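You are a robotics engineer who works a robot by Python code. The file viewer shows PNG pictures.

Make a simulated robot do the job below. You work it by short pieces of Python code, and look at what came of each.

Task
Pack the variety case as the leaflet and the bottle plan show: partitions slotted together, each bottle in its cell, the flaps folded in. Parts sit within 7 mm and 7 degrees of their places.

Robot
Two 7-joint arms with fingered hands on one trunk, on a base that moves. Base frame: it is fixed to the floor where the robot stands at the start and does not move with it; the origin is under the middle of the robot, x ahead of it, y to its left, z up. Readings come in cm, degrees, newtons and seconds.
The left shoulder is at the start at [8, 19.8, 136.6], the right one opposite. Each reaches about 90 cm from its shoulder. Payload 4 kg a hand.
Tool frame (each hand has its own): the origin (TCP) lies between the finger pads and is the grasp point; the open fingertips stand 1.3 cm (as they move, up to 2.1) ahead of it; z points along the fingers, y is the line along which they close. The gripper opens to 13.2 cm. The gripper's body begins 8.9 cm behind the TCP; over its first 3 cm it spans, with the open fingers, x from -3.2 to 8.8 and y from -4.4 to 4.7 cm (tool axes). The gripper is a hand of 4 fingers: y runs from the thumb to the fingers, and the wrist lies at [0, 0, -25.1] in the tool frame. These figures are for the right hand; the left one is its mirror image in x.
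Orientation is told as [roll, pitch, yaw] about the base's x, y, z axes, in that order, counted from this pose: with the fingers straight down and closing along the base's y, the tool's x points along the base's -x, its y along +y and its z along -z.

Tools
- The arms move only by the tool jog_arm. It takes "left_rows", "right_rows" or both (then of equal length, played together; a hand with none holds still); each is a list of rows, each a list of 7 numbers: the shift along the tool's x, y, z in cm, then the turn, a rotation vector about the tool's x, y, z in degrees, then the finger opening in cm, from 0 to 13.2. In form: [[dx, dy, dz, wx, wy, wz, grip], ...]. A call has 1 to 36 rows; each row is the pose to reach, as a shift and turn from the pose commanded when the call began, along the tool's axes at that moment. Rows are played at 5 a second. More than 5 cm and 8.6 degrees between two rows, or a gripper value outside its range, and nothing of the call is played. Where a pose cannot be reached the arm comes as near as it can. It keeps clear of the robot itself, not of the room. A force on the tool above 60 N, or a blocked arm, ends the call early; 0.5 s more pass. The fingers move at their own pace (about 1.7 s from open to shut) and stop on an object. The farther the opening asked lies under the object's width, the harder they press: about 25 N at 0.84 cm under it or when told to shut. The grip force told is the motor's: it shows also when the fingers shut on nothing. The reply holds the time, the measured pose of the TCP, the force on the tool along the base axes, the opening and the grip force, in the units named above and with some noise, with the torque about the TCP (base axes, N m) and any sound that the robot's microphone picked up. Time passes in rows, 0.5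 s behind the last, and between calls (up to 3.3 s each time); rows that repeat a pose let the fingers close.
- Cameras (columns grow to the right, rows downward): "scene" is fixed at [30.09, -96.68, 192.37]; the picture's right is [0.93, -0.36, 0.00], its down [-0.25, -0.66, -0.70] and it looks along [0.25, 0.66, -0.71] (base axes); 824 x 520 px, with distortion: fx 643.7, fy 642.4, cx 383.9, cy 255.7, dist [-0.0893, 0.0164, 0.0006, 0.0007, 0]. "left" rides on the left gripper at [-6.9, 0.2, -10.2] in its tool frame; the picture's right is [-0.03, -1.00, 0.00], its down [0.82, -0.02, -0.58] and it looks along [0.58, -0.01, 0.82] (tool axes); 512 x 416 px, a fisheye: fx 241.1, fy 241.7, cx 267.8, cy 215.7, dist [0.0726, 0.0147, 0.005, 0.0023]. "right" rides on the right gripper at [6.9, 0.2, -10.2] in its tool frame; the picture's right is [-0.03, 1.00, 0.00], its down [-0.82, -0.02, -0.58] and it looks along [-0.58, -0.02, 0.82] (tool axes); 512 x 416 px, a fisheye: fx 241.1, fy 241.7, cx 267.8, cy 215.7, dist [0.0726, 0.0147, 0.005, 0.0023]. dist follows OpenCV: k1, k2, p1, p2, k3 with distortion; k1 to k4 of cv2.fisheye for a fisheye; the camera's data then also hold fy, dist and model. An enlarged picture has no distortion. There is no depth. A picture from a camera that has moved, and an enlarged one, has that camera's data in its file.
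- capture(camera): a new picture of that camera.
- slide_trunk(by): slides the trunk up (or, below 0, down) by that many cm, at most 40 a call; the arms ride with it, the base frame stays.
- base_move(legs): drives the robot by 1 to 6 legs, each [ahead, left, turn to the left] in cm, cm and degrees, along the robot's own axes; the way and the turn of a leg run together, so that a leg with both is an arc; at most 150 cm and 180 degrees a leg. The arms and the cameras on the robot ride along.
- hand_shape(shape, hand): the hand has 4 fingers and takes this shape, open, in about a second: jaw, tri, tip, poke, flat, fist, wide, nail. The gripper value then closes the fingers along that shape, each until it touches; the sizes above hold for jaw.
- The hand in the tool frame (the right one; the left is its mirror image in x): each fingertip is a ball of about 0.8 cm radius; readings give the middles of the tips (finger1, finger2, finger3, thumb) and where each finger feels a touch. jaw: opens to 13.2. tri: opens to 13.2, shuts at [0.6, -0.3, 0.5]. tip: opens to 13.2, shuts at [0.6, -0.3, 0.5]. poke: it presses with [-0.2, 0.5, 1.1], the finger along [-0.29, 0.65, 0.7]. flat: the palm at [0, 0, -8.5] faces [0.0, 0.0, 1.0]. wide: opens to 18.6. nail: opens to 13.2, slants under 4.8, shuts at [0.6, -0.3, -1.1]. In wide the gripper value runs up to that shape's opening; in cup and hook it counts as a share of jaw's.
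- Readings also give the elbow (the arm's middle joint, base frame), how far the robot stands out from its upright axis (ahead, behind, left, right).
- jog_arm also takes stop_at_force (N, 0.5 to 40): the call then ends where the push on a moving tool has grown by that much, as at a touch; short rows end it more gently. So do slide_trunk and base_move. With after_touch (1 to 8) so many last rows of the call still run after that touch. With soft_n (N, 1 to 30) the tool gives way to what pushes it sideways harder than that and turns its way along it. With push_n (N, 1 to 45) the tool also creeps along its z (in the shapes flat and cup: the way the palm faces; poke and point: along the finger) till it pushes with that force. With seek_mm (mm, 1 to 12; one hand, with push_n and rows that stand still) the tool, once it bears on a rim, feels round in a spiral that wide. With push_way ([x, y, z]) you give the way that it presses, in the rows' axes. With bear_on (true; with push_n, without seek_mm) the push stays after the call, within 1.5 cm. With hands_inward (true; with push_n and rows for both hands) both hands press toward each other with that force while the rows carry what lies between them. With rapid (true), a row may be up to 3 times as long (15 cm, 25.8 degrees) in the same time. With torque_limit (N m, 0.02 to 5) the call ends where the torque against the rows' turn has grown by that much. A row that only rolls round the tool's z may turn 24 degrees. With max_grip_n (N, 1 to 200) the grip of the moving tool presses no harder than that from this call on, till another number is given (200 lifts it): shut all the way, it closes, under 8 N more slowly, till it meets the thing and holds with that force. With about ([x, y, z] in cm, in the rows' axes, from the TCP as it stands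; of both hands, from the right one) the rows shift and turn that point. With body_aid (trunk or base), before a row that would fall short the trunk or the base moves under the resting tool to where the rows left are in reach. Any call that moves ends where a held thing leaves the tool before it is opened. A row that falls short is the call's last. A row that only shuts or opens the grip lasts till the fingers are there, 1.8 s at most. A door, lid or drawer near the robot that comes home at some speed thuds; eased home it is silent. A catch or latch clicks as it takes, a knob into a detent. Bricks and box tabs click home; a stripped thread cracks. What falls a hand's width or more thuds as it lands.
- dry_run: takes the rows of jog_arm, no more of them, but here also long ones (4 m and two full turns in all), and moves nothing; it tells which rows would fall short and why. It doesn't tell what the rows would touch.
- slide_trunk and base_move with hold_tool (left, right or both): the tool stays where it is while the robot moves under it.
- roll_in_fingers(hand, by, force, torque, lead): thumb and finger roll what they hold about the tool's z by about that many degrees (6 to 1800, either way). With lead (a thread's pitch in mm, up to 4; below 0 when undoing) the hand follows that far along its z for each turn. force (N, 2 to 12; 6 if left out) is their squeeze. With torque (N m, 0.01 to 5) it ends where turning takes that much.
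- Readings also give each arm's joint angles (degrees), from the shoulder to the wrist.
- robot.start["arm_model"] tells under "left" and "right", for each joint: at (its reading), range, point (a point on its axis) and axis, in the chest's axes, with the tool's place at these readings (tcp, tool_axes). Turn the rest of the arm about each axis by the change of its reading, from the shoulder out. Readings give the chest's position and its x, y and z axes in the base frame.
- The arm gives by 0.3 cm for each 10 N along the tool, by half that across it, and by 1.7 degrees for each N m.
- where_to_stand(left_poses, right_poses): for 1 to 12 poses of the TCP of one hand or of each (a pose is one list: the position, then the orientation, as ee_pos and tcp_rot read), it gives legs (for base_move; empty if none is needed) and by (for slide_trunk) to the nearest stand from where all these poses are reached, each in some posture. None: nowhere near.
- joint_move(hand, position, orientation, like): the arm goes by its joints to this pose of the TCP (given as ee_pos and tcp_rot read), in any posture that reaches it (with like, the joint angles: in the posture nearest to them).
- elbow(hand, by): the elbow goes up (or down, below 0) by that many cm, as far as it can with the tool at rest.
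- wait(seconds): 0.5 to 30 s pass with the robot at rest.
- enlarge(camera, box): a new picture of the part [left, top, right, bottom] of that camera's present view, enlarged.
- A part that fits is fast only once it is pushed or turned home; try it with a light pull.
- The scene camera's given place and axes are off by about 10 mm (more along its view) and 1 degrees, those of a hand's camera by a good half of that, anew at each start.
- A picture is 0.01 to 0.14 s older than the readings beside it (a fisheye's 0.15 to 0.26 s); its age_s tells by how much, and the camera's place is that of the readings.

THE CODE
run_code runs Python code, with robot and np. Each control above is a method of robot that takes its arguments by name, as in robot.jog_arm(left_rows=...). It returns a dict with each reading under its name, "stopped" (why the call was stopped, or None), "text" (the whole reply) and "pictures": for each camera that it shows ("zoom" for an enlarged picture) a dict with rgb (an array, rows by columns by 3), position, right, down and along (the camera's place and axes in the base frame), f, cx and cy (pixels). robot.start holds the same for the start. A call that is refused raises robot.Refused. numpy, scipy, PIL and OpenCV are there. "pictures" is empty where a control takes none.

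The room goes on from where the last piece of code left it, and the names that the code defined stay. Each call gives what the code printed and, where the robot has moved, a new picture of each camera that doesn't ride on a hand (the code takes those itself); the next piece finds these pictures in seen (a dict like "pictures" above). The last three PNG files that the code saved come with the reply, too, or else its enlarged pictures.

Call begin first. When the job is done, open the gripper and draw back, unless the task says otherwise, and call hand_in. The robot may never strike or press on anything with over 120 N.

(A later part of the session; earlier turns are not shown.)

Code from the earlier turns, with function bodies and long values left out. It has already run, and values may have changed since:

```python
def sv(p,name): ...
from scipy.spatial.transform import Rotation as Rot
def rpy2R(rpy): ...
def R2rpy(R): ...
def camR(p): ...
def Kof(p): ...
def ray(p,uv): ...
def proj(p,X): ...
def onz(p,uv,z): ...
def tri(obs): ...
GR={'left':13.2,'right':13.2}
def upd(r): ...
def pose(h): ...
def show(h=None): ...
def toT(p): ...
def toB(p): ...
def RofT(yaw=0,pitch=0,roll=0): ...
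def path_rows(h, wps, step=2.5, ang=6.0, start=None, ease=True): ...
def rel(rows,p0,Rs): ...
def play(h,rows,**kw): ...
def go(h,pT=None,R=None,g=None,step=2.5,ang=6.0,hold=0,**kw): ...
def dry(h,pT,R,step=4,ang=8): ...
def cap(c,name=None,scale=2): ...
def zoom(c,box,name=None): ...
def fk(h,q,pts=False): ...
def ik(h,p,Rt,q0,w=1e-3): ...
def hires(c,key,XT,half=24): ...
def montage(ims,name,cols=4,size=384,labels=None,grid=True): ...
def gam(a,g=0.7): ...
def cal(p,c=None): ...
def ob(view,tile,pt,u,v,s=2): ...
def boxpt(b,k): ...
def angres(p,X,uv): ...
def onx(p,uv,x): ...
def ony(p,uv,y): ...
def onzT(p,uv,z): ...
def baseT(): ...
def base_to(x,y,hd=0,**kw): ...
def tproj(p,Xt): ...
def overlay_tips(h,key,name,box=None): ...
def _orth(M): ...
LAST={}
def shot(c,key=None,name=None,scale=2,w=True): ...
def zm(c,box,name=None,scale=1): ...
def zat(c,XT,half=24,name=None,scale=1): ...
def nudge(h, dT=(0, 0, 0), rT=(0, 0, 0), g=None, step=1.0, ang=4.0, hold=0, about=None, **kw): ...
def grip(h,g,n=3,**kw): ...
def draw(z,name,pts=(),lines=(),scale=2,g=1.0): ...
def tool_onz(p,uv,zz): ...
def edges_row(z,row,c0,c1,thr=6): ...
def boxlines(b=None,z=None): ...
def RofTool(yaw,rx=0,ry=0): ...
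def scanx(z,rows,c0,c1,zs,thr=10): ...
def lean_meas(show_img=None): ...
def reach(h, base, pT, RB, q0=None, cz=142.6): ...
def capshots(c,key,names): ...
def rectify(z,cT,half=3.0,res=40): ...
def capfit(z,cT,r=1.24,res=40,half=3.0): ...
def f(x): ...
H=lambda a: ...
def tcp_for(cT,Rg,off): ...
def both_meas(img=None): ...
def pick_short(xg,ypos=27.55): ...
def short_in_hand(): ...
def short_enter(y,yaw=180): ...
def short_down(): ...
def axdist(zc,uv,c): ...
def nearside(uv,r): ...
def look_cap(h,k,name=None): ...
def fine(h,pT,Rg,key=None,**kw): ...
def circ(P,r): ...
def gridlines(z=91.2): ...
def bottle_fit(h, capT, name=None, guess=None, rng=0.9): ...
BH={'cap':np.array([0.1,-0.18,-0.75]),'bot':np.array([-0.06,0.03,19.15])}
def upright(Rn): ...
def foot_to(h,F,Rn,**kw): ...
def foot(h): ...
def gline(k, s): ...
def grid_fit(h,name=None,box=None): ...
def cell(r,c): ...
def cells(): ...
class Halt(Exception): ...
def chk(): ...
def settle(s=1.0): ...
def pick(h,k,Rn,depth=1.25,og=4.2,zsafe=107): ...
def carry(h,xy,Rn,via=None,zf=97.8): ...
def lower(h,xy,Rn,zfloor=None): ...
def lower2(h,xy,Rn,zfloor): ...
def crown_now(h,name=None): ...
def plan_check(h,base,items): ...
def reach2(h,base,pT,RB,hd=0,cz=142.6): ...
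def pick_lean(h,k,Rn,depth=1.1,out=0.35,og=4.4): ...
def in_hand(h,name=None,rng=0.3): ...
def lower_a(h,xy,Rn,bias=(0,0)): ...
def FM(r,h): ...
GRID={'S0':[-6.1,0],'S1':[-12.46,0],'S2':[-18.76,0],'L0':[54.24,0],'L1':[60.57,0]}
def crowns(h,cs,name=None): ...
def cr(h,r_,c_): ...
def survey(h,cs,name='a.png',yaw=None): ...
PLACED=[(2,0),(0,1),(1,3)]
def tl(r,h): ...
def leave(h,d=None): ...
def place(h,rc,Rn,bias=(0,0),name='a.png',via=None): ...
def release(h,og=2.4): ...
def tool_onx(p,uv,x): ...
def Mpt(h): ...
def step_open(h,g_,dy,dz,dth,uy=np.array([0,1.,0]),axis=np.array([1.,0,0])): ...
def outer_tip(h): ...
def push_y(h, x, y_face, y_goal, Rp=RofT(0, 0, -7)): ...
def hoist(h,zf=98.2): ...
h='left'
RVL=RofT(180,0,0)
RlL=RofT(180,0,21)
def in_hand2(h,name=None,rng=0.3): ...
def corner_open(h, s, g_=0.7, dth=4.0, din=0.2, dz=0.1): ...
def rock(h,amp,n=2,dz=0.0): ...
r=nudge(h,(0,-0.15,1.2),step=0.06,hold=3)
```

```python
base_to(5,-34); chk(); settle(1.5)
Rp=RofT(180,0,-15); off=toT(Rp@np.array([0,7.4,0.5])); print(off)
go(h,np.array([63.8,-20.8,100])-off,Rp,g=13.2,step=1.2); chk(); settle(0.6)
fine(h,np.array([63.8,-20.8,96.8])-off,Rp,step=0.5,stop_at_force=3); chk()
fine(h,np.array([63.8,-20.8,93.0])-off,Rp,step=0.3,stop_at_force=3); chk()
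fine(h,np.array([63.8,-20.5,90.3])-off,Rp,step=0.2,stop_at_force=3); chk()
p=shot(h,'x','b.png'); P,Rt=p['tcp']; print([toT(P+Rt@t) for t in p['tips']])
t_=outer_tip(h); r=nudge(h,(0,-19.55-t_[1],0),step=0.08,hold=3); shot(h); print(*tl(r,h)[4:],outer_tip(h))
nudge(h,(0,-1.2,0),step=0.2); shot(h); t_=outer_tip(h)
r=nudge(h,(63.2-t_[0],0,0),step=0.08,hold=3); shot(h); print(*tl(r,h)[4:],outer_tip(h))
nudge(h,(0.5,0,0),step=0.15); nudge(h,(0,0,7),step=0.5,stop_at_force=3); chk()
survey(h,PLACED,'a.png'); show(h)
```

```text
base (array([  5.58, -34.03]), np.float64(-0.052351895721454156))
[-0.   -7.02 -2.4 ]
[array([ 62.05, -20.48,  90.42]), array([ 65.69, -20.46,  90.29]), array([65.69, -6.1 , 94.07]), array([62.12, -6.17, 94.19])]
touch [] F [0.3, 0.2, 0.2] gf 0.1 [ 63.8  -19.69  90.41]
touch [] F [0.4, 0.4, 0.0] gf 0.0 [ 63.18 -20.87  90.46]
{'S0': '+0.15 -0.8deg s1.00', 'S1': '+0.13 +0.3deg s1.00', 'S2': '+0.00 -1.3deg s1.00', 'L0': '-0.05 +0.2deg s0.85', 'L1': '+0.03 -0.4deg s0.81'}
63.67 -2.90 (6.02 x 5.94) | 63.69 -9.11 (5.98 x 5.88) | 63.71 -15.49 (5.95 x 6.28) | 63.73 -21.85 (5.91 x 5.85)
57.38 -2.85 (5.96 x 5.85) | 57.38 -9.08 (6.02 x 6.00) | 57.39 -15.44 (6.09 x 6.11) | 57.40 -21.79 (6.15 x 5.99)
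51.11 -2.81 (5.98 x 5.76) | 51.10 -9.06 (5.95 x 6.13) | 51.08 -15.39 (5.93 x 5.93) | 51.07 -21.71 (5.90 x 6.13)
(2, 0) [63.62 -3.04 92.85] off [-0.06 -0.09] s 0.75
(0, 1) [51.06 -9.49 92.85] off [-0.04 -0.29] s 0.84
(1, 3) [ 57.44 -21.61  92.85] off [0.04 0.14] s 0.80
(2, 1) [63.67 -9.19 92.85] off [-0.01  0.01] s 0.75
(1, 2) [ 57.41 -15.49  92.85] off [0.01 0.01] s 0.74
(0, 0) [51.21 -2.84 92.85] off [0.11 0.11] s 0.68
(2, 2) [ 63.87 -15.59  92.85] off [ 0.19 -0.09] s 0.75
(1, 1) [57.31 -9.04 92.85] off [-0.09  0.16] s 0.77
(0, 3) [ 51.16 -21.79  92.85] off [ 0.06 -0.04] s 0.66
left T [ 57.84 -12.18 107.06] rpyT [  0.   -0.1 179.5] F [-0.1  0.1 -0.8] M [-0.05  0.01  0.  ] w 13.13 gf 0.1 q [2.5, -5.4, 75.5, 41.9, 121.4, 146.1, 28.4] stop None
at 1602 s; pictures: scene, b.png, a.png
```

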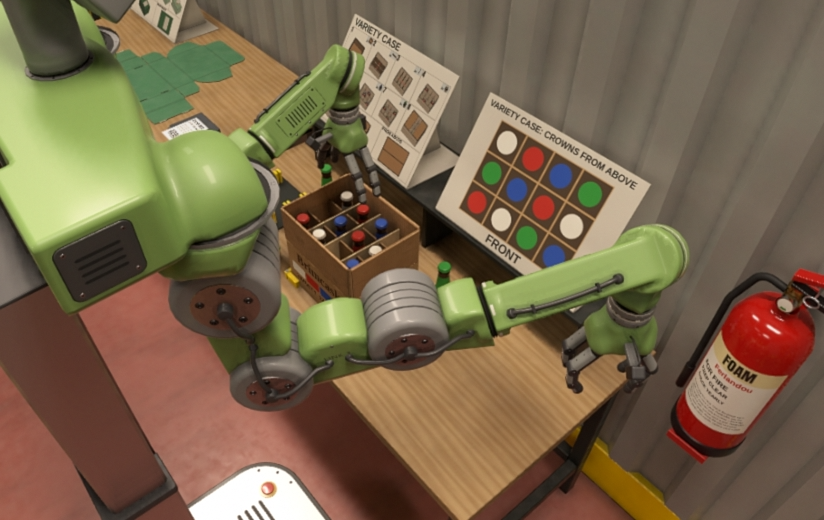

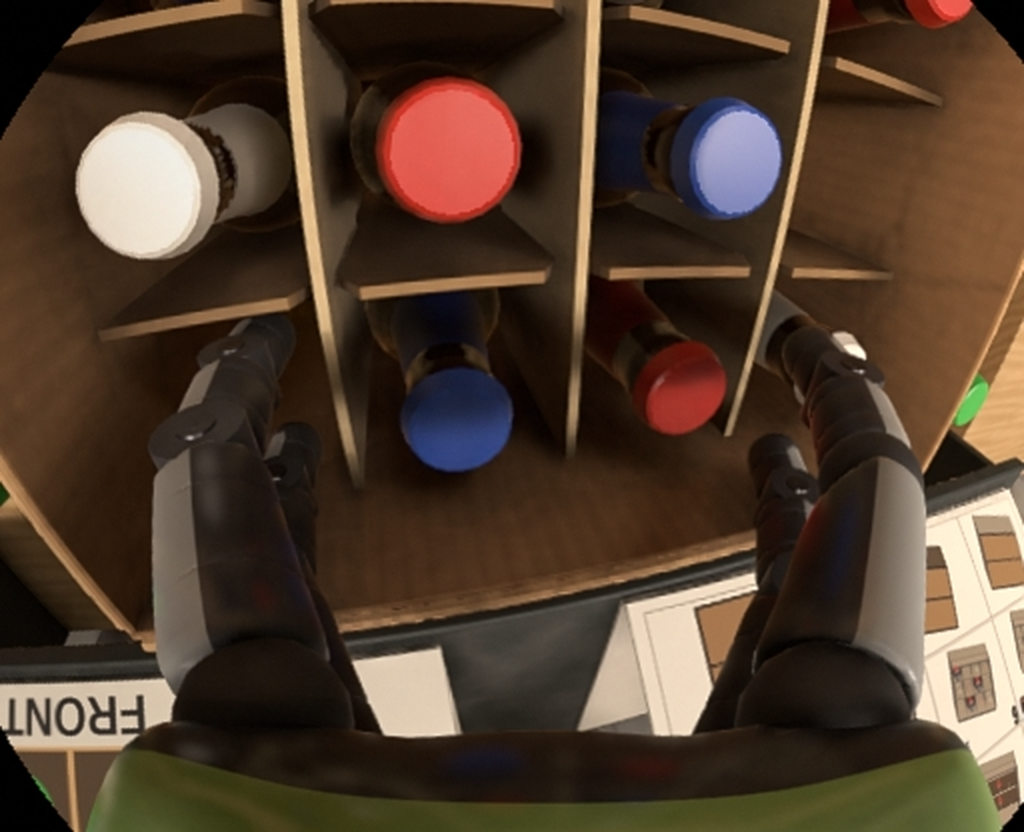

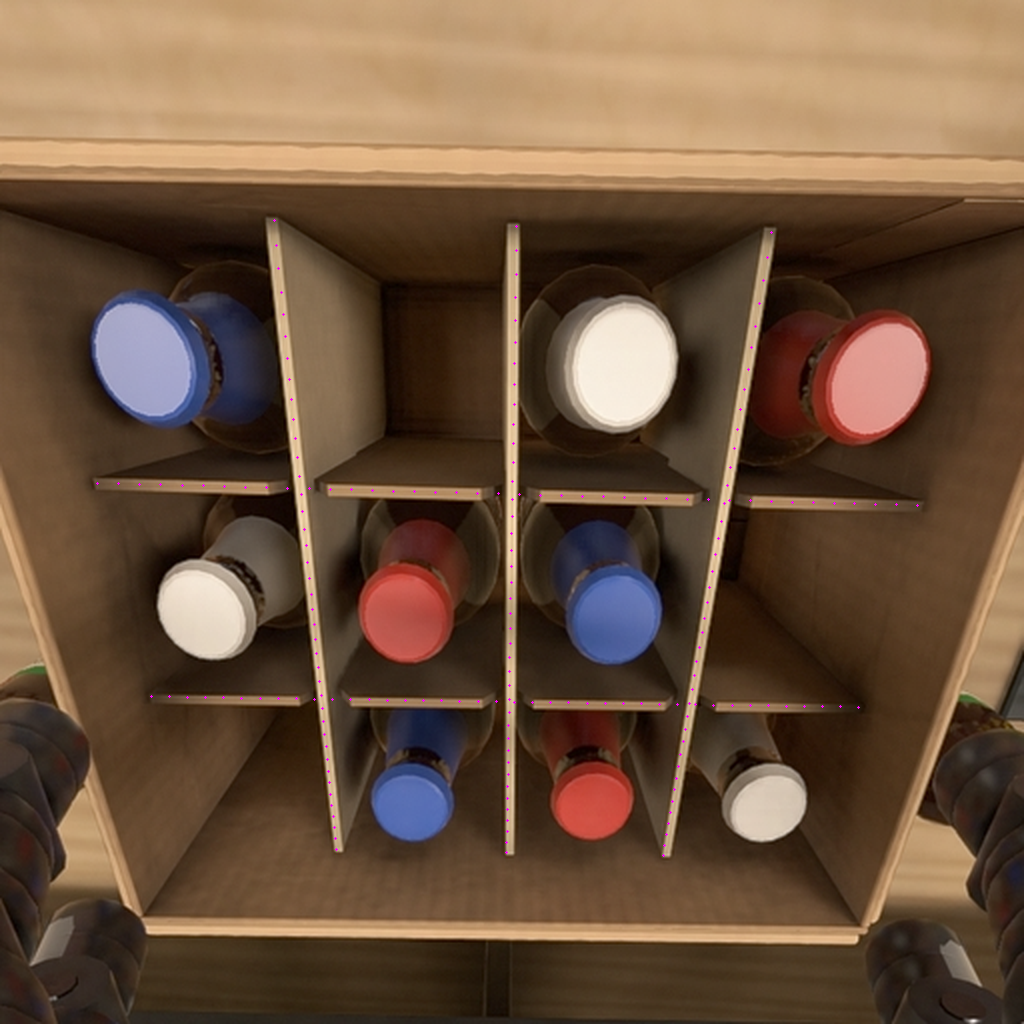

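```python
go(h,[60,-22,110],RVL,g=4.4,step=2.0); chk()
base_to(10.3,-44); chk(); settle(1.5); show()
go(h,[65.9,-32,108],RlL,step=2.0,ang=4); chk()
pick_lean(h,'G1',RlL,depth=1.2,out=0.12)
r=nudge(h,(0,0,1.5),step=0.25,hold=4); print('weight',*tl(r,h)); chk()
in_hand2(h,'a.png',rng=1.5); print(foot(h))
```

```text
base (array([ 10.64, -44.58]), np.float64(-0.0577664188824798))
left T [ 65.51 -31.96 109.99] rpyT [   0.     0.2 -179.5] F [ 0.   0.3 -0.1] M [0.02 0.03 0.01] w 4.55 gf 0.0 q [-9.3, 4.6, 71.7, 37.9, 117.4, 151.1, 37.2] stop None
right T [ 60.52 -88.91 111.76] rpyT [ 0.2 -0.2 49.9] F [-0.  -0.4 -0.3] M [ 0.01 -0.03 -0.04] w 5.96 gf 0.1 q [30.9, 8.4, 84.3, 15.3, 127.5, 138.2, -43.3] stop None
G1 cap [ 66.09 -34.59  92.35] score 0.74 tcp [ 65.83 -32.48 100.53] [  21.25   -0.14 -179.93]
crown in tool [-0.09  0.33 -0.6 ]
1.0 (np.float32(0.5793273), array([-0.01, -0.06,  0.  ]))
17.7 [[-1.76, 0.66, 0.25], [1.86, 0.35, 0.17], [1.76, -0.78, 0.3], [-1.88, -0.48, 0.32]] [[-1.62, 0.19, 0.27], None, None, None] [0.0, 0.63, 0.05]
shut (np.float32(0.5697282), array([ 0.01, -0.11,  0.  ]))
weight y [0.49, 0.3, -0.64, -0.52] x [-1.76, 1.79, 1.81, -1.86] touch [] F [0.0, -0.1, -4.7] gf 24.9
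in hand: foot [-0.42 -5.71 18.39] s 0.78 lean [-0.38 -1.04]
(array([ 65.73, -35.56,  73.9 ]), array([ 66.1 , -34.52,  93.8 ]))
at 1628 s; pictures: scene, c.png, a.png
```

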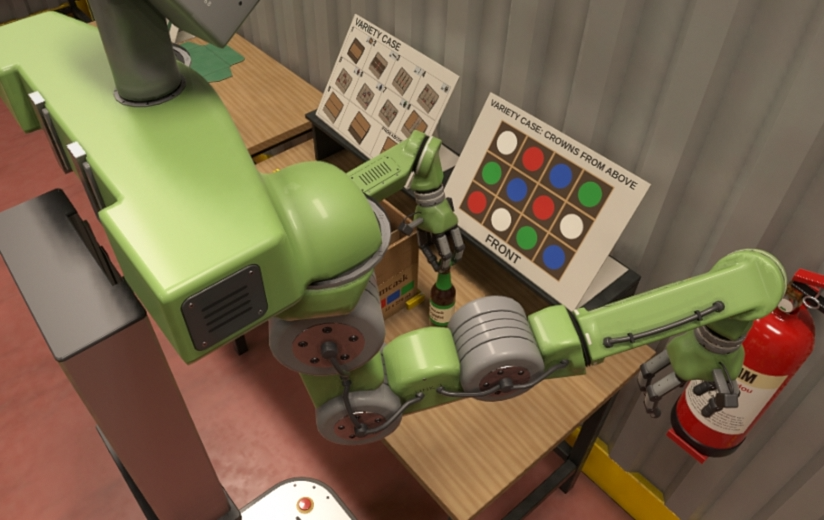

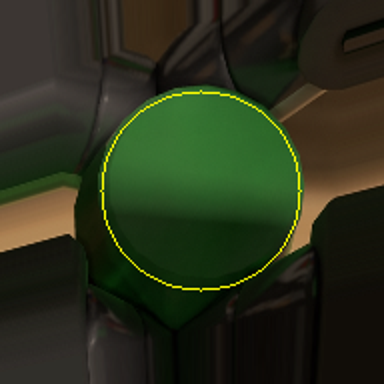

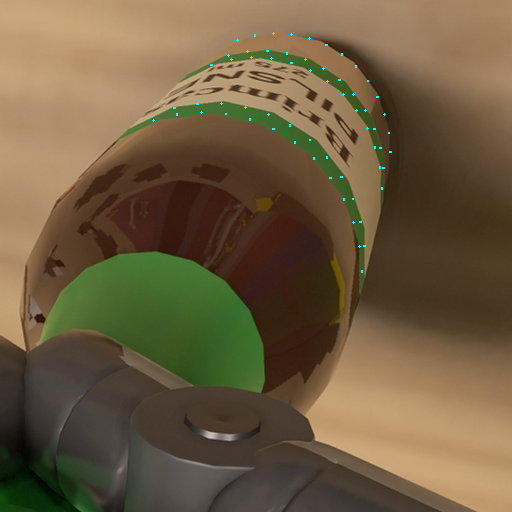

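```python
BH['cap']=np.array([-0.1,0.4,-0.6])
hoist(h,98.0)
base_to(9,-31.7); chk(); settle(1.5); show(h)
xy=np.array([63.73,-21.93])
carry(h,xy,RlL,zf=97.6); show(h)
s_=in_hand2(h,None,rng=0.7)
if s_<0.6: raise Halt('fit')
foot_to(h,np.r_[xy+[-0.3,0.6],97.2],RlL,step=0.3); settle(1.0)
s_=in_hand2(h,None,rng=0.7); print(foot(h))
if s_<0.6: raise Halt('fit')
fine(h,np.r_[xy+[-0.3,0.45],96.6]-toT(LAST[h]['tcp'][1]@BH['bot']),LAST[h]['tcp'][1],'last',step=0.2)
nudge(h,(0,0,-4.2),step=0.3,stop_at_force=3); chk()
s_=in_hand2(h,'a.png',rng=0.6); print(foot(h)); show(h)
```

```text
base (array([  8.96, -31.07]), np.float64(-0.00882678250012603))
left T [ 64.71 -22.17 117.56] rpyT [  20.7   -0.1 -179.9] F [ 0.6 -0.6 -4.2] M [ 0.01 -0.    0.01] w 0.01 gf 25.0 q [-1.6, 8.6, 78.0, 32.8, 133.8, 158.9, 33.1] stop None
left T [ 64.16 -20.49 116.9 ] rpyT [  20.7    0.  -179.9] F [ 0.9  0.3 -4. ] M [ 0.01 -0.01 -0.04] w 0.01 gf 24.8 q [0.3, 5.3, 83.0, 29.2, 136.5, 155.6, 33.5] stop None
in hand: foot [-0.76 -6.26 18.16] s 0.74 lean [-0.67 -0.4 ]
in hand: foot [-0.8  -6.02 18.23] s 0.73 lean [-0.05 -0.42]
(array([ 63.41, -21.84,  97.23]), array([ 63.46, -21.42, 117.13]))
in hand: foot [-0.83 -6.04 18.22] s 0.74 lean [-0.09 -0.38]
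(array([ 63.47, -21.39,  92.42]), array([ 63.56, -21.02, 112.32]))
left T [ 63.67 -20.87 111.7 ] rpyT [ 20.    1.9 179.9] F [ 0.7  0.5 -4.7] M [ 0.   -0.02 -0.01] w 0.01 gf 25.0 q [-0.5, -1.3, 75.3, 41.8, 142.7, 146.6, 40.0] stop None
at 1648 s; pictures: scene, a.png
```

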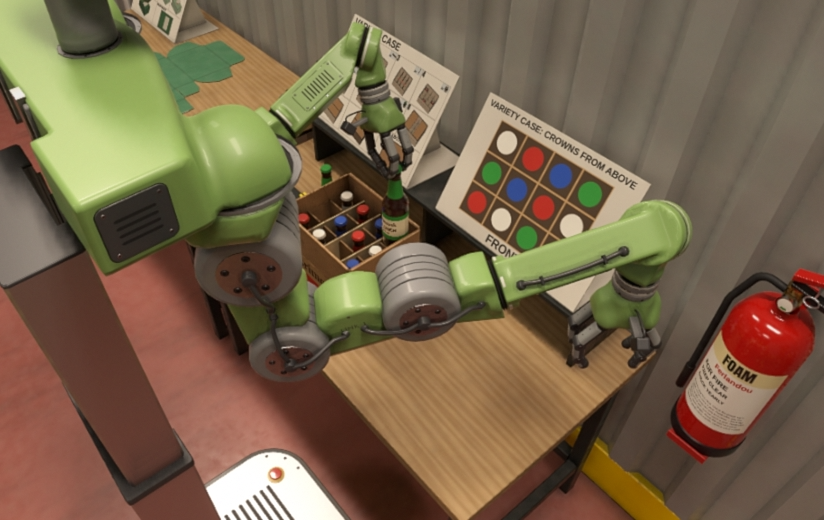

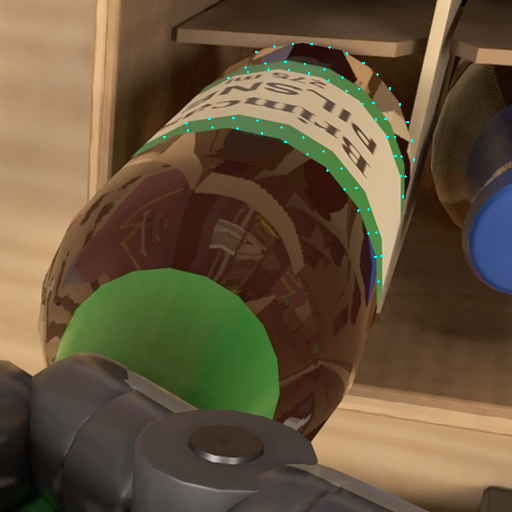

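```python
r=nudge(h,(0.32,-0.8,-0.3),step=0.1,hold=3); print(*tl(r,h)[4:])
s_=in_hand2(h,'a.png',rng=0.5); print(foot(h))
F_,C_=foot(h)
if s_<0.55 or abs(F_[0]-63.76)>0.18 or F_[1]>-21.88: raise Halt('look first')
nudge(h,(0,0,-3),step=0.12,stop_at_force=3); chk(); show(h)
nudge(h,(0,0,-10.5),step=0.4,stop_at_force=3.5); chk(); show(h)
r=settle(0.8); print(*tl(r,h))
p=shot(h,'x','b.png'); print(foot(h),Mpt(h))
```

```text
touch [] F [0.1, 0.1, -4.2] gf 24.9
in hand: foot [-0.85 -6.16 18.17] s 0.78 lean [-0.1  -0.26]
(array([ 63.65, -22.08,  92.08]), array([ 63.76, -21.82, 111.98]))
left T [ 63.8  -21.62 108.25] rpyT [ 20.    1.9 179.9] F [ 0.2  0.2 -4.1] M [ 0.03  0.01 -0.03] w 0.01 gf 24.3 q [-1.4, -1.6, 70.4, 43.5, 147.8, 139.1, 45.2] stop None
left T [ 63.88 -21.72  97.81] rpyT [ 20.    1.9 179.9] F [ 0.3 -0.2 -4.2] M [ 0.04 -0.   -0.03] w 0.01 gf 24.9 q [-1.3, -0.7, 54.5, 46.7, 159.0, 120.6, 53.0] stop None
y [0.49, 0.3, -0.64, -0.39] x [-1.76, 1.79, 1.81, -2.02] touch [] F [0.0, 0.0, -4.7] gf 24.7
(array([ 63.61, -22.13,  78.53]), array([ 63.71, -21.88,  98.43])) [ 63.85 -21.86  97.31]
at 1663 s; pictures: scene, a.png, b.png
```

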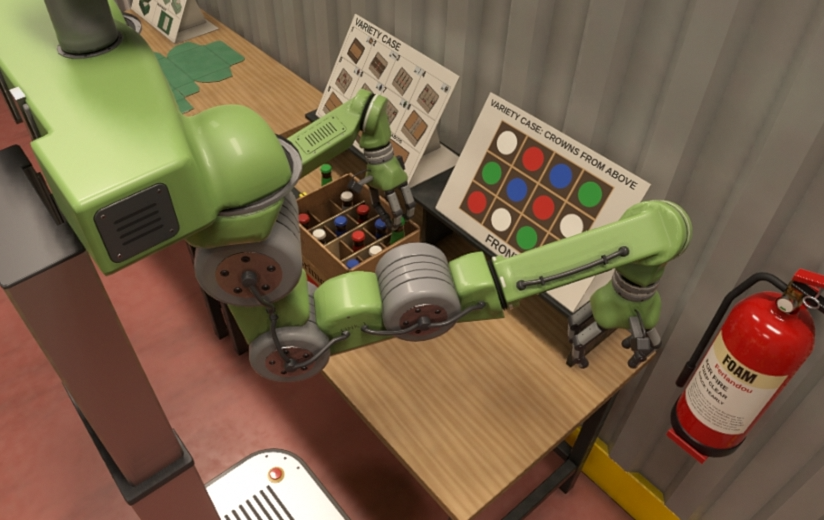

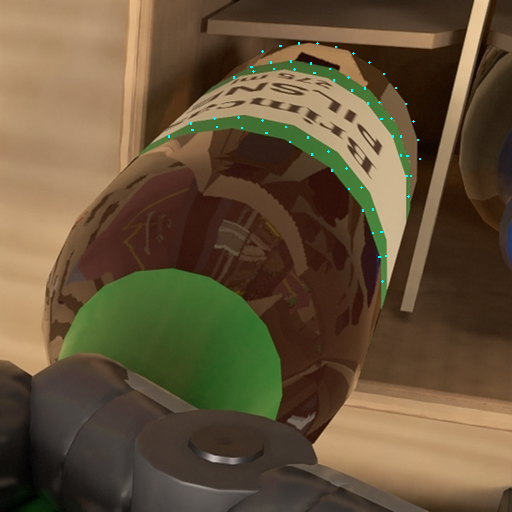

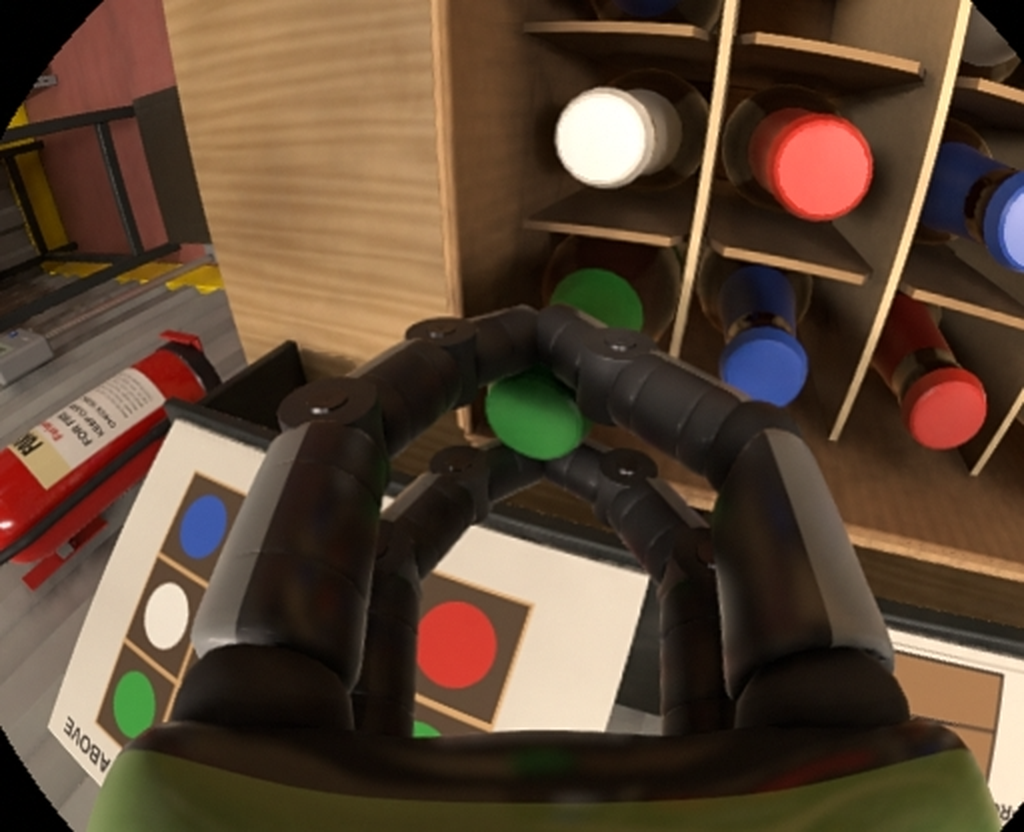

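```python
r=nudge(h,(-0.12,0.06,-4.3),step=0.2,stop_at_force=3); show(h); chk()
r=settle(0.6); print(tl(r,h)); shot(h); print(Mpt(h),foot(h))
r=nudge(h,(0,0,-1.5),step=0.08,stop_at_force=3); show(h)
for i in range(9):
    r=nudge(h,(0,0,-0.06),step=0.1,hold=4); F_=FM(r,h); shot(h,w=False); print(F_,Mpt(h))
    if F_[0][2]>-2.5: break
p=shot(h,'x','a.png'); print(outer_tip(h))
if F_[0][2]<-2.5 or F_[2] or abs(F_[1][0])>0.08: raise Halt('look first')
r=corner_open(h,-1,din=0.1)
for i in range(7):
    if not r.get(h+'_touch'): break
    r=rock(h,+4.5,dz=0.1)
    if outer_tip(h)[2]>92.85: break
p=shot(h,'x','b.png'); show(h)
```

```text
left T [ 63.72 -21.62  93.39] rpyT [ 20.    1.9 179.9] F [-0.2 -0.6 -4. ] M [ 0.02 -0.02 -0.01] w 0.01 gf 25.1 q [-1.3, 1.0, 48.0, 45.8, 163.2, 112.6, 55.3] stop None
('y', [0.49, 0.3, -0.64, -0.39], 'x', [-1.76, 1.79, 1.81, -2.02], 'touch', [], 'F', [0.1, 0.1, -4.8], 'gf', 25.2)
[ 63.74 -21.79  92.95] (array([ 63.49, -22.08,  74.17]), array([ 63.61, -21.8 ,  94.07]))
STOPPED: stopped in row 15 (left hand): the force on the tool changed by as much as was asked; the commanded pose now lies on the row's line, as far along as the tool got
left T [ 63.74 -21.52  92.65] rpyT [ 20.    1.9 179.9] F [ 0.9  0.7 -4.4] M [ 0.01 -0.   -0.02] w 0.01 gf 25.2 q [-1.2, 1.4, 46.8, 45.6, 163.9, 111.2, 55.6] stop stopped in row 15 (left hand): the force on the tool changed by as much as was asked; the commanded pose now lies on the row's line, as far along as the tool got
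(array([ 0.22, -0.15, -4.57]), array([ 0.01, -0.03, -0.02]), None) [ 63.76 -21.61  92.26]
(array([-0.2 ,  0.16, -4.56]), array([ 0.  ,  0.03, -0.01]), None) [ 63.88 -21.7   92.19]
(array([ 0.05, -0.24, -4.4 ]), array([-0.  , -0.03,  0.02]), None) [ 63.88 -21.7   92.19]
(array([ 0.37, -0.09, -4.21]), array([-0.01, -0.01, -0.02]), None) [ 63.86 -21.74  92.19]
(array([-0.03, -0.13, -2.27]), array([ 0.03, -0.02, -0.01]), None) [ 63.91 -21.76  92.16]
[ 63.91 -22.15  92.26]
eased y [0.68, 0.47, -0.68, -0.51] x [-1.78, 1.87, 1.78, -1.86] touch [] F [-0.4, -0.8, -0.3] gf 2.9
opened y [1.27, 1.29, -1.11, -1.1] x [-1.78, 1.77, 1.82, -1.84] touch [[-1.3, 1.1, 0.5], [1.4, 1.2, 0.6], [1.8, -2.4, 0.4], None] F [-0.2, -0.5, -0.1] gf 0.0 tip [ 63.86 -22.24  92.27]
touch [[-1.2, 0.9, 0.6], [1.2, 0.9, 0.5], None, None] F [-0.3, -0.9, -0.5] gf 0.0 tip [ 63.92 -22.13  92.32]
touch [[-1.2, 1.0, 0.5], [1.2, 0.9, 0.4], None, None] F [-0.2, -0.3, -1.2] gf 0.2 tip [ 63.86 -22.23  92.42]
touch [[-1.2, 0.8, 0.5], [1.2, 0.9, 0.5], None, None] F [-0.1, -0.5, -0.4] gf 0.0 tip [ 63.89 -22.18  92.62]
touch [[-1.2, 0.9, 0.5], [1.2, 0.9, 0.5], None, None] F [0.1, -0.4, -0.5] gf 0.0 tip [ 63.8  -22.2   92.72]
touch [[-1.3, 0.8, 0.5], [1.2, 0.9, 0.5], None, None] F [-0.2, -0.8, 0.1] gf 0.1 tip [ 63.83 -22.26  92.69]
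touch [[-1.2, 0.9, 0.5], [1.2, 0.9, 0.5], None, None] F [-0.3, -0.7, -0.1] gf 0.0 tip [ 63.81 -22.35  92.93]
left T [ 63.69 -21.03  93.1 ] rpyT [ 15.8   2.1 180. ] F [-0.5 -0.9  0.2] M [-0.02 -0.03 -0.01] w 0.74 gf 0.1 q [-2.7, 1.6, 46.5, 47.4, 158.5, 113.3, 56.3] stop None
at 1698 s; pictures: scene, a.png, b.png
```

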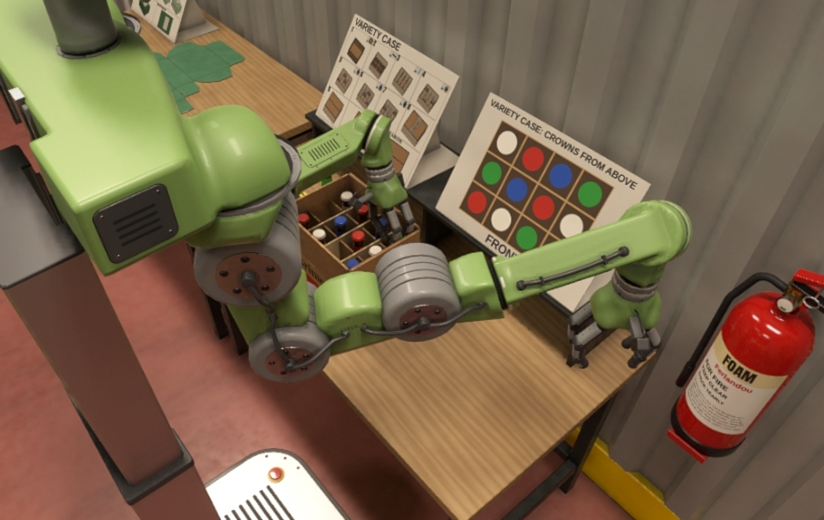

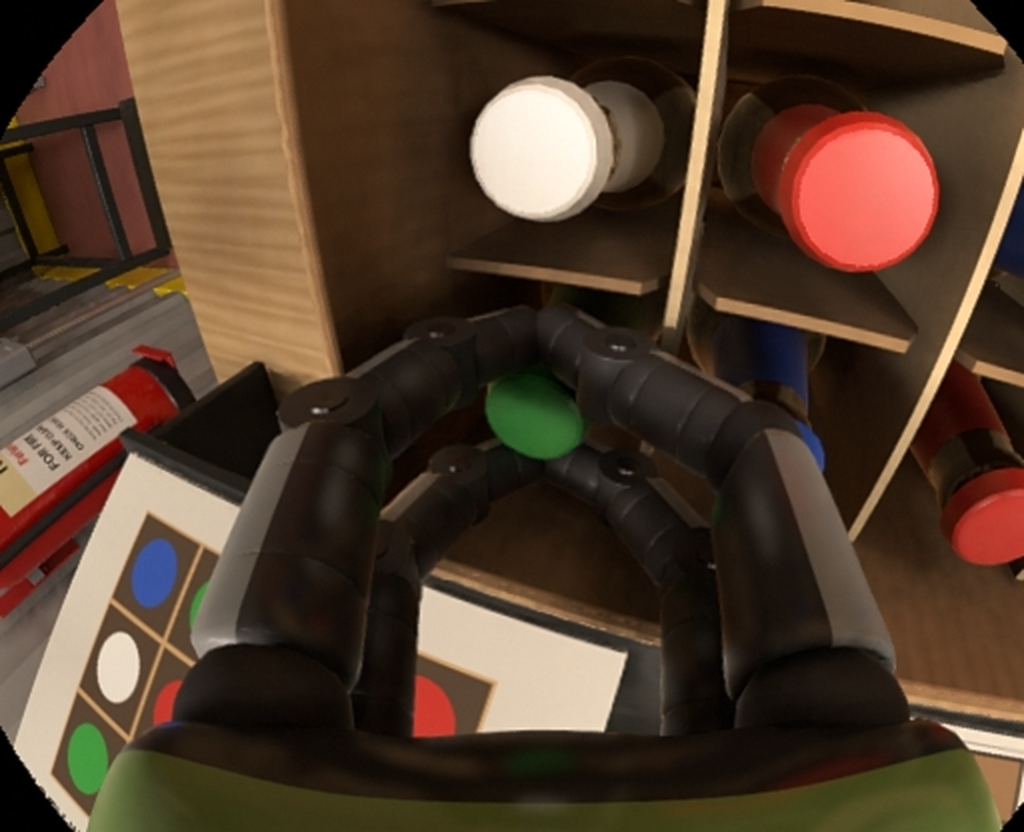

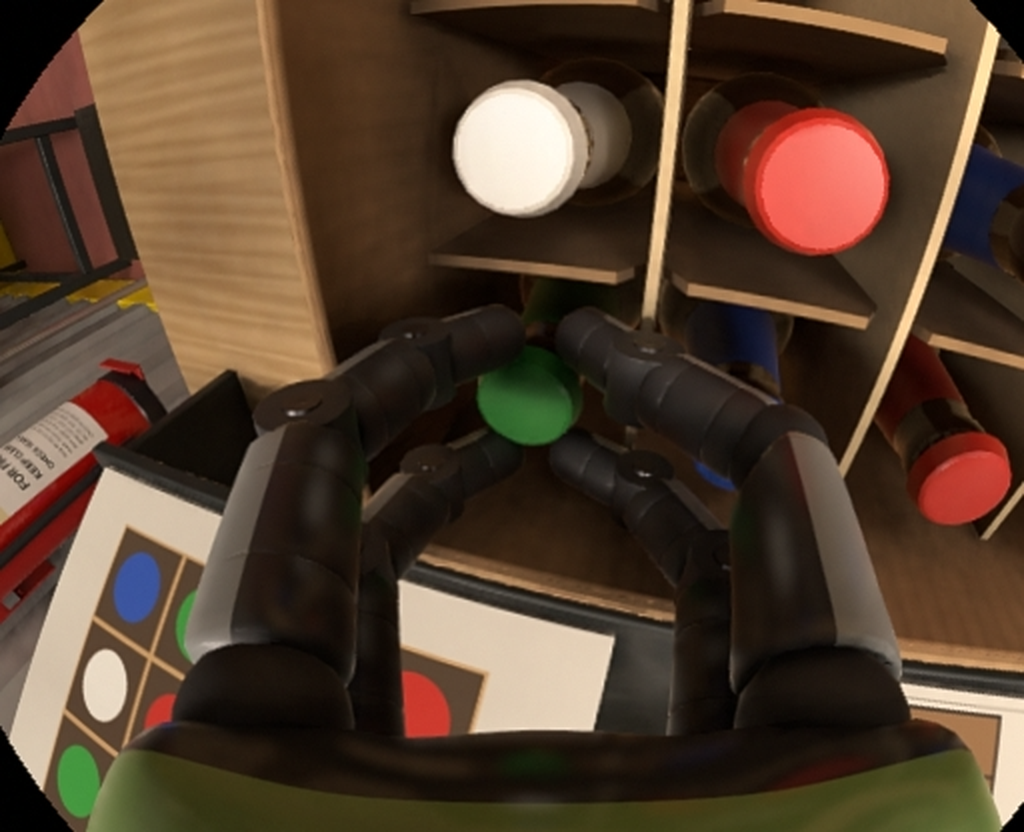

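```python
r=nudge(h,(0,-0.15,1.4),step=0.06,hold=3); print(*tl(r,h))
nudge(h,(0,0.1,2.5),step=0.25,stop_at_force=3); chk(); nudge(h,(-0.5,0.5,9),step=1.0)
base_to(0,-22); chk(); settle(1.0)
PLACED.append((2,3)); survey(h,PLACED,'a.png'); show(h)
```

```text
y [1.13, 1.12, -1.17, -1.1] x [-1.76, 1.81, 1.79, -1.84] touch [] F [-0.2, 0.1, 0.3] gf 0.1
base (array([ -0.14, -21.42]), np.float64(-0.026944818310767005))
{'S0': '+0.00 -0.8deg s1.00', 'S1': '-0.02 +0.3deg s1.00', 'S2': '-0.17 +0.0deg s1.00', 'L0': '+0.03 +0.0deg s0.86', 'L1': '-0.07 +0.1deg s0.82'}
63.66 -2.97 (6.05 x 6.09) | 63.65 -9.26 (6.06 x 5.88) | 63.64 -15.58 (6.07 x 6.16) | 63.64 -21.87 (6.08 x 5.82)
57.38 -2.93 (5.90 x 6.00) | 57.38 -9.23 (5.89 x 6.00) | 57.37 -15.60 (5.87 x 6.13) | 57.37 -21.87 (5.86 x 5.82)
51.13 -2.89 (6.02 x 5.91) | 51.13 -9.21 (6.02 x 6.13) | 51.13 -15.62 (6.02 x 6.10) | 51.13 -21.87 (6.02 x 5.82)
(2, 0) [63.59 -3.24 92.85] off [-0.09 -0.29] s 0.75
(0, 1) [51.11 -9.64 92.85] off [ 0.01 -0.44] s 0.82
(1, 3) [ 57.46 -21.74  92.85] off [0.06 0.01] s 0.78
(2, 1) [63.67 -9.36 92.85] off [-0.01 -0.16] s 0.74
(1, 2) [ 57.46 -15.61  92.85] off [ 0.06 -0.11] s 0.77
(0, 0) [51.26 -3.01 92.85] off [ 0.16 -0.06] s 0.67
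(2, 2) [ 63.87 -15.64  92.85] off [ 0.19 -0.14] s 0.77
(1, 1) [57.34 -9.21 92.85] off [-0.06 -0.01] s 0.77
(0, 3) [ 51.21 -21.91  92.85] off [ 0.11 -0.16] s 0.67
(2, 3) [ 63.49 -21.74  92.85] off [-0.19  0.01] s 0.72
left T [ 57.84 -12.47 107.25] rpyT [   0.1   -0.1 -179.9] F [ 0.3 -0.2 -0.8] M [ 0.02 -0.01  0.03] w 13.15 gf 0.0 q [-11.6, 12.1, 63.7, 32.9, 126.8, 139.2, 48.3] stop None
at 1715 s; pictures: scene, a.png
```

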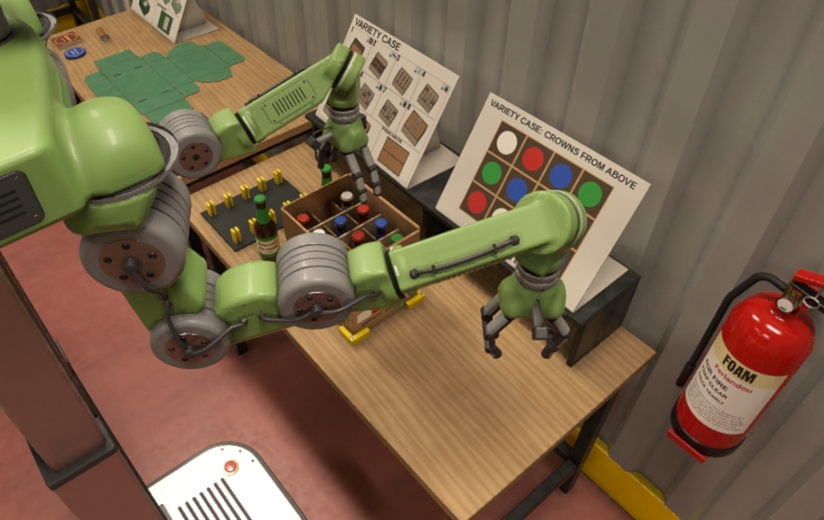

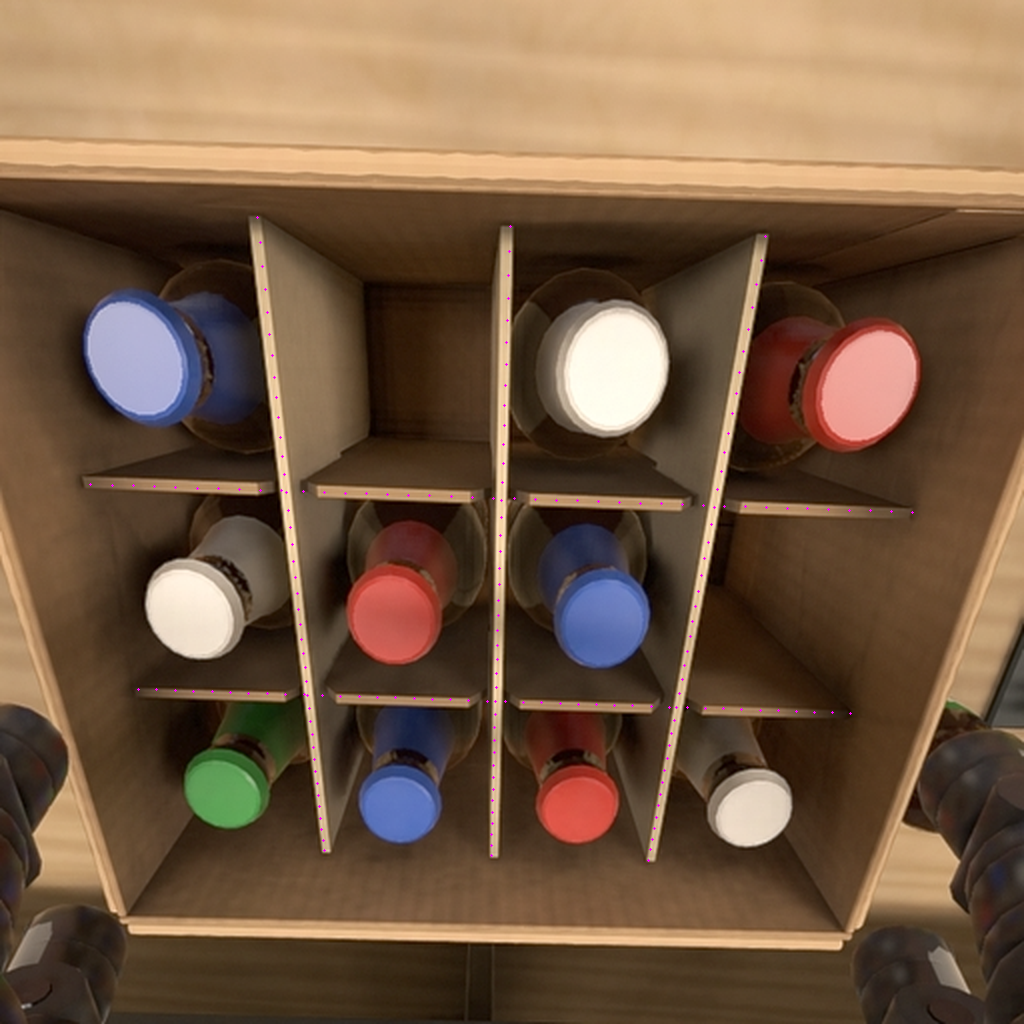

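```python
for k in ['S0','S1','S2']: GRID[k][0]+=0.08
for k in ['L0','L1']: GRID[k][0]-=0.03
go(h,[57,0,110],RVL,g=4.2,step=2.0); chk()
base_to(-7,-22); chk(); settle(1.5); show(h)
go(h,[47.65,10.1,108],RVL,step=2.0); chk()
pick(h,'G2',RVL)
in_hand(h,'a.png',rng=0.7); print(foot(h))
```

```text
base (array([ -8.07, -22.19]), np.float64(-0.046937726760070575))
left T [ 49.64  -0.01 110.16] rpyT [  0.1   0.  180. ] F [ 0.5  1.  -0.8] M [ 0.01 -0.03 -0.03] w 4.15 gf 0.1 q [2.7, 6.6, 74.8, 29.9, 122.8, 144.5, 29.9] stop None
G2 cap [47.49 10.14 92.35] score 0.75 tcp [ 47.6   10.16 100.6 ] [ -0.27   0.05 179.97]
crown in tool [-0.    0.02 -0.81]
17.5 [[-1.75, 0.52, 0.37], [1.81, 0.52, 0.25], [1.84, -0.52, 0.5], [-1.86, -0.48, 0.31]]
weight [-0.23, -0.1, -4.61]
in hand: crown [-0.11  0.   -0.81] s 0.54 foot [ 0.02 -0.05 19.09] s 0.69 lean [ 0.12 -0.09]
(array([47.48, 10.01, 73.92]), array([47.36, 10.1 , 93.82]))
at 1737 s; pictures: scene, a.png
```

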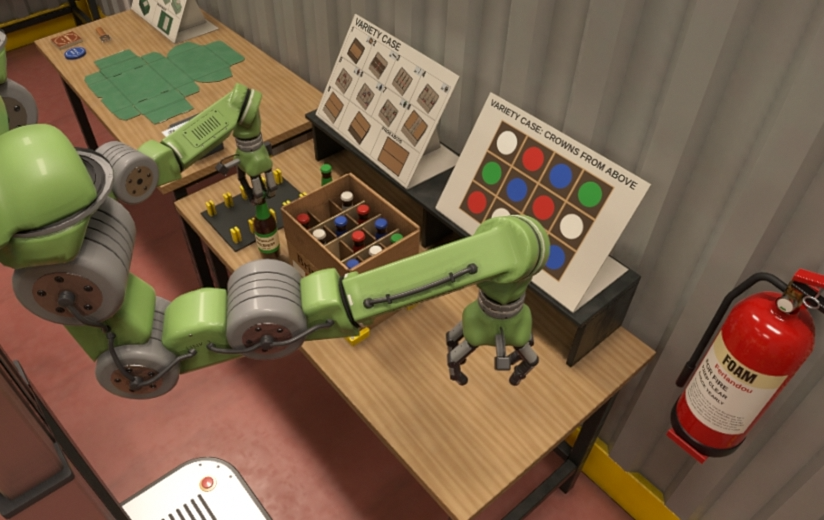

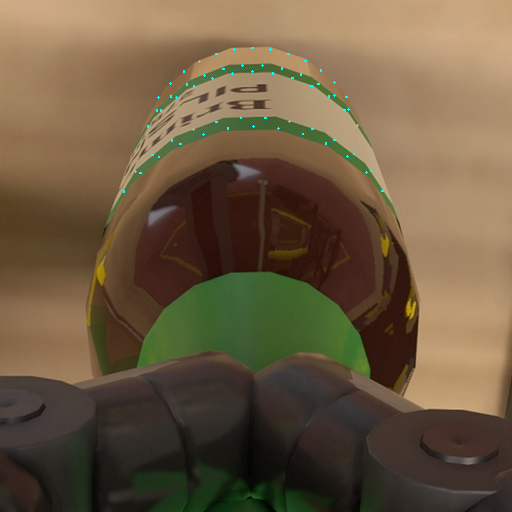

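```python
place(h,(0,2),RVL,bias=(0.3,0))
release(h); p=shot(h,'x','b.png')
```

```text
cell (0, 2) [ 51.11 -15.54] [5.98 6.1 ]
left T [ 51.06 -15.35 116.91] rpyT [  0.2  -0.1 180. ] F [ 0.3 -0.1 -4.5] M [0.01 0.03 0.  ] w 0.04 gf 24.9 q [-14.4, 21.5, 72.7, 21.1, 114.8, 154.3, 39.0] stop None
in hand: crown [-0.18 -0.01 -0.81] s 0.52 foot [ 0.01  0.05 19.09] s 0.68 lean [ 0.14 -0.12]
at mouth (array([ 51.19, -15.3 ,  91.79]), array([ 51.13, -15.45, 111.69]))
in hand: crown [-0.19 -0.02 -0.81] s 0.50 foot [ 0.16  0.2  19.09] s 0.63 lean [ 0.23 -0.02]
(array([ 51.34, -15.45,  91.8 ]), array([ 51.12, -15.43, 111.7 ]))
left T [ 51.26 -15.7   93.36] rpyT [  -0.7   -1.1 -179.9] F [ 0.2  0.2 -4.3] M [-0.02 -0.02  0.03] w 0.04 gf 25.1 q [-15.0, 21.1, 35.6, 34.8, 142.4, 113.3, 67.7] stop None
STOPPED: stopped in row 14 (left hand): the force on the tool changed by as much as was asked; the commanded pose now lies on the row's line, as far along as the tool got
down: force [-0.04 -0.18 -1.35] moment [-0.01  0.   -0.03] foot/crown (array([ 51.03, -15.66,  73.06]), array([ 51.06, -15.69,  92.96]))
left T [ 51.22 -15.77  92.17] rpyT [  -0.7   -1.  -179.8] F [-0.8  0.1 -1.8] M [-0.01 -0.04 -0.04] w 0.04 gf 24.7 q [-15.0, 21.9, 33.3, 34.8, 143.6, 111.0, 69.0] stop None
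open y [2.06, 1.96, -1.98, -1.97] x [-1.78, 1.8, 1.78, -1.77] touch [] F [0.2, -0.1, 0.3] gf 0.0 crown [-0.29 -0.16  0.  ]
at 1788 s; pictures: scene, a.png, b.png
```

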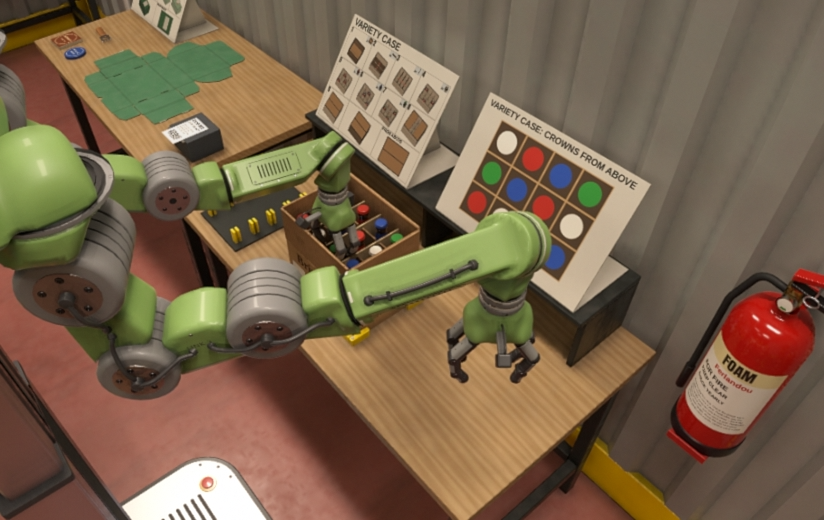

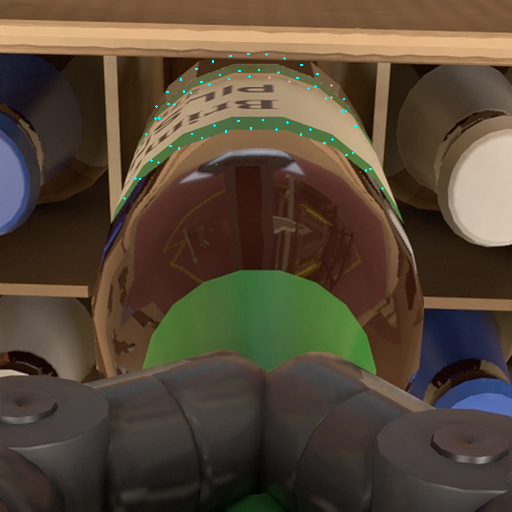

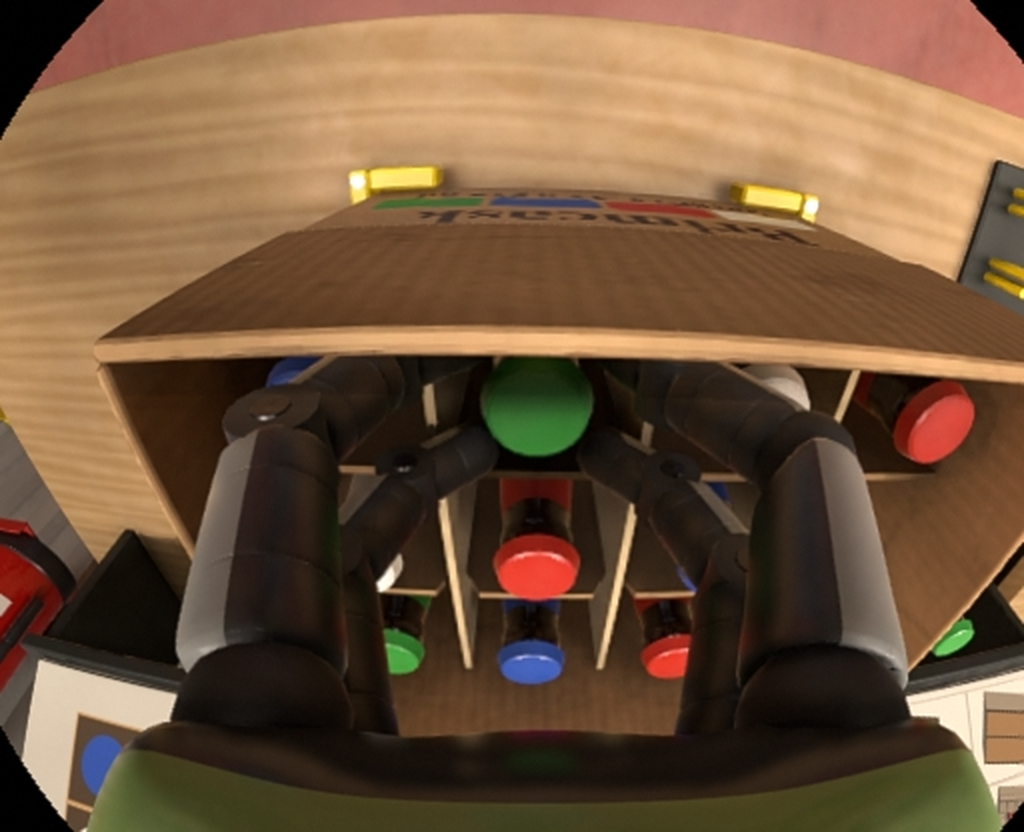

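```python
leave(h,np.array([-0.1,-0.1])); PLACED.append((0,2))
base_to(2,-14); chk(); settle(1.0)
survey(h,PLACED,'b.png')
R270=RofT(270,0,0)
go(h,[62,0,110],RofT(225,0,0),g=4.2,step=2.0); chk()
go(h,[66.5,9.6,108],R270,step=2.0); chk(); show(h)
pick(h,'G3',R270)
in_hand(h,'a.png',rng=0.7); print(foot(h))
```

```text
base (array([  2.54, -13.89]), np.float64(0.045526468972116874))
{'S0': '-0.10 -0.5deg s1.00', 'S1': '-0.15 +0.3deg s1.00', 'S2': '-0.05 +0.3deg s1.00', 'L0': '+0.10 +0.4deg s0.86', 'L1': '+0.08 +0.1deg s0.82'}
63.73 -3.01 (5.90 x 6.15) | 63.73 -9.35 (5.91 x 5.94) | 63.72 -15.57 (5.92 x 5.88) | 63.71 -21.79 (5.93 x 5.97)
57.53 -2.98 (5.92 x 6.10) | 57.50 -9.34 (5.94 x 6.03) | 57.47 -15.60 (5.97 x 5.88) | 57.45 -21.81 (5.99 x 5.94)
51.19 -2.95 (6.15 x 6.05) | 51.17 -9.34 (6.11 x 6.12) | 51.16 -15.64 (6.07 x 5.88) | 51.14 -21.83 (6.03 x 5.91)
(2, 0) [63.77 -3.11 92.85] off [ 0.09 -0.16] s 0.76
(0, 1) [51.24 -9.54 92.85] off [ 0.14 -0.34] s 0.83
(1, 3) [ 57.56 -21.64  92.85] off [0.16 0.11] s 0.79
(2, 1) [63.79 -9.26 92.85] off [ 0.11 -0.06] s 0.74
(1, 2) [ 57.59 -15.51  92.85] off [ 0.19 -0.01] s 0.74
(0, 0) [51.39 -2.91 92.85] off [0.29 0.04] s 0.67
(2, 2) [ 63.99 -15.56  92.85] off [ 0.31 -0.06] s 0.75
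(1, 1) [57.46 -9.09 92.85] off [0.06 0.11] s 0.77
(0, 3) [ 51.31 -21.79  92.85] off [ 0.21 -0.04] s 0.65
(2, 3) [ 63.59 -21.64  92.85] off [-0.09  0.11] s 0.73
(0, 2) [ 51.24 -15.71  92.85] off [ 0.14 -0.21] s 0.77
left T [ 66.44   9.66 107.93] rpyT [ -0.2  -0.3 -90.2] F [-0.3 -0.5 -0.3] M [0.   0.   0.01] w 4.2 gf 0.1 q [4.1, 37.0, 29.0, 43.6, 124.9, 141.9, 120.3] stop None
G3 cap [66.64  9.66 92.35] score 0.71 tcp [ 66.56   9.71 100.63] [ -0.09   0.22 -89.85]
crown in tool [ 0.14  0.04 -0.78]
17.6 [[-1.81, 0.58, 0.44], [1.81, 0.36, 0.31], [1.79, -0.61, 0.32], [-1.86, -0.47, 0.36]]
weight [0.32, -0.01, -4.31]
in hand: crown [-0.13 -0.25 -0.78] s 0.43 foot [ 0.51  0.22 19.12] s 0.71 lean [0.44 0.65]
(array([66.78, 10.08, 74.09]), array([66.35,  9.43, 93.99]))
at 1821 s; pictures: scene, b.png, a.png
```

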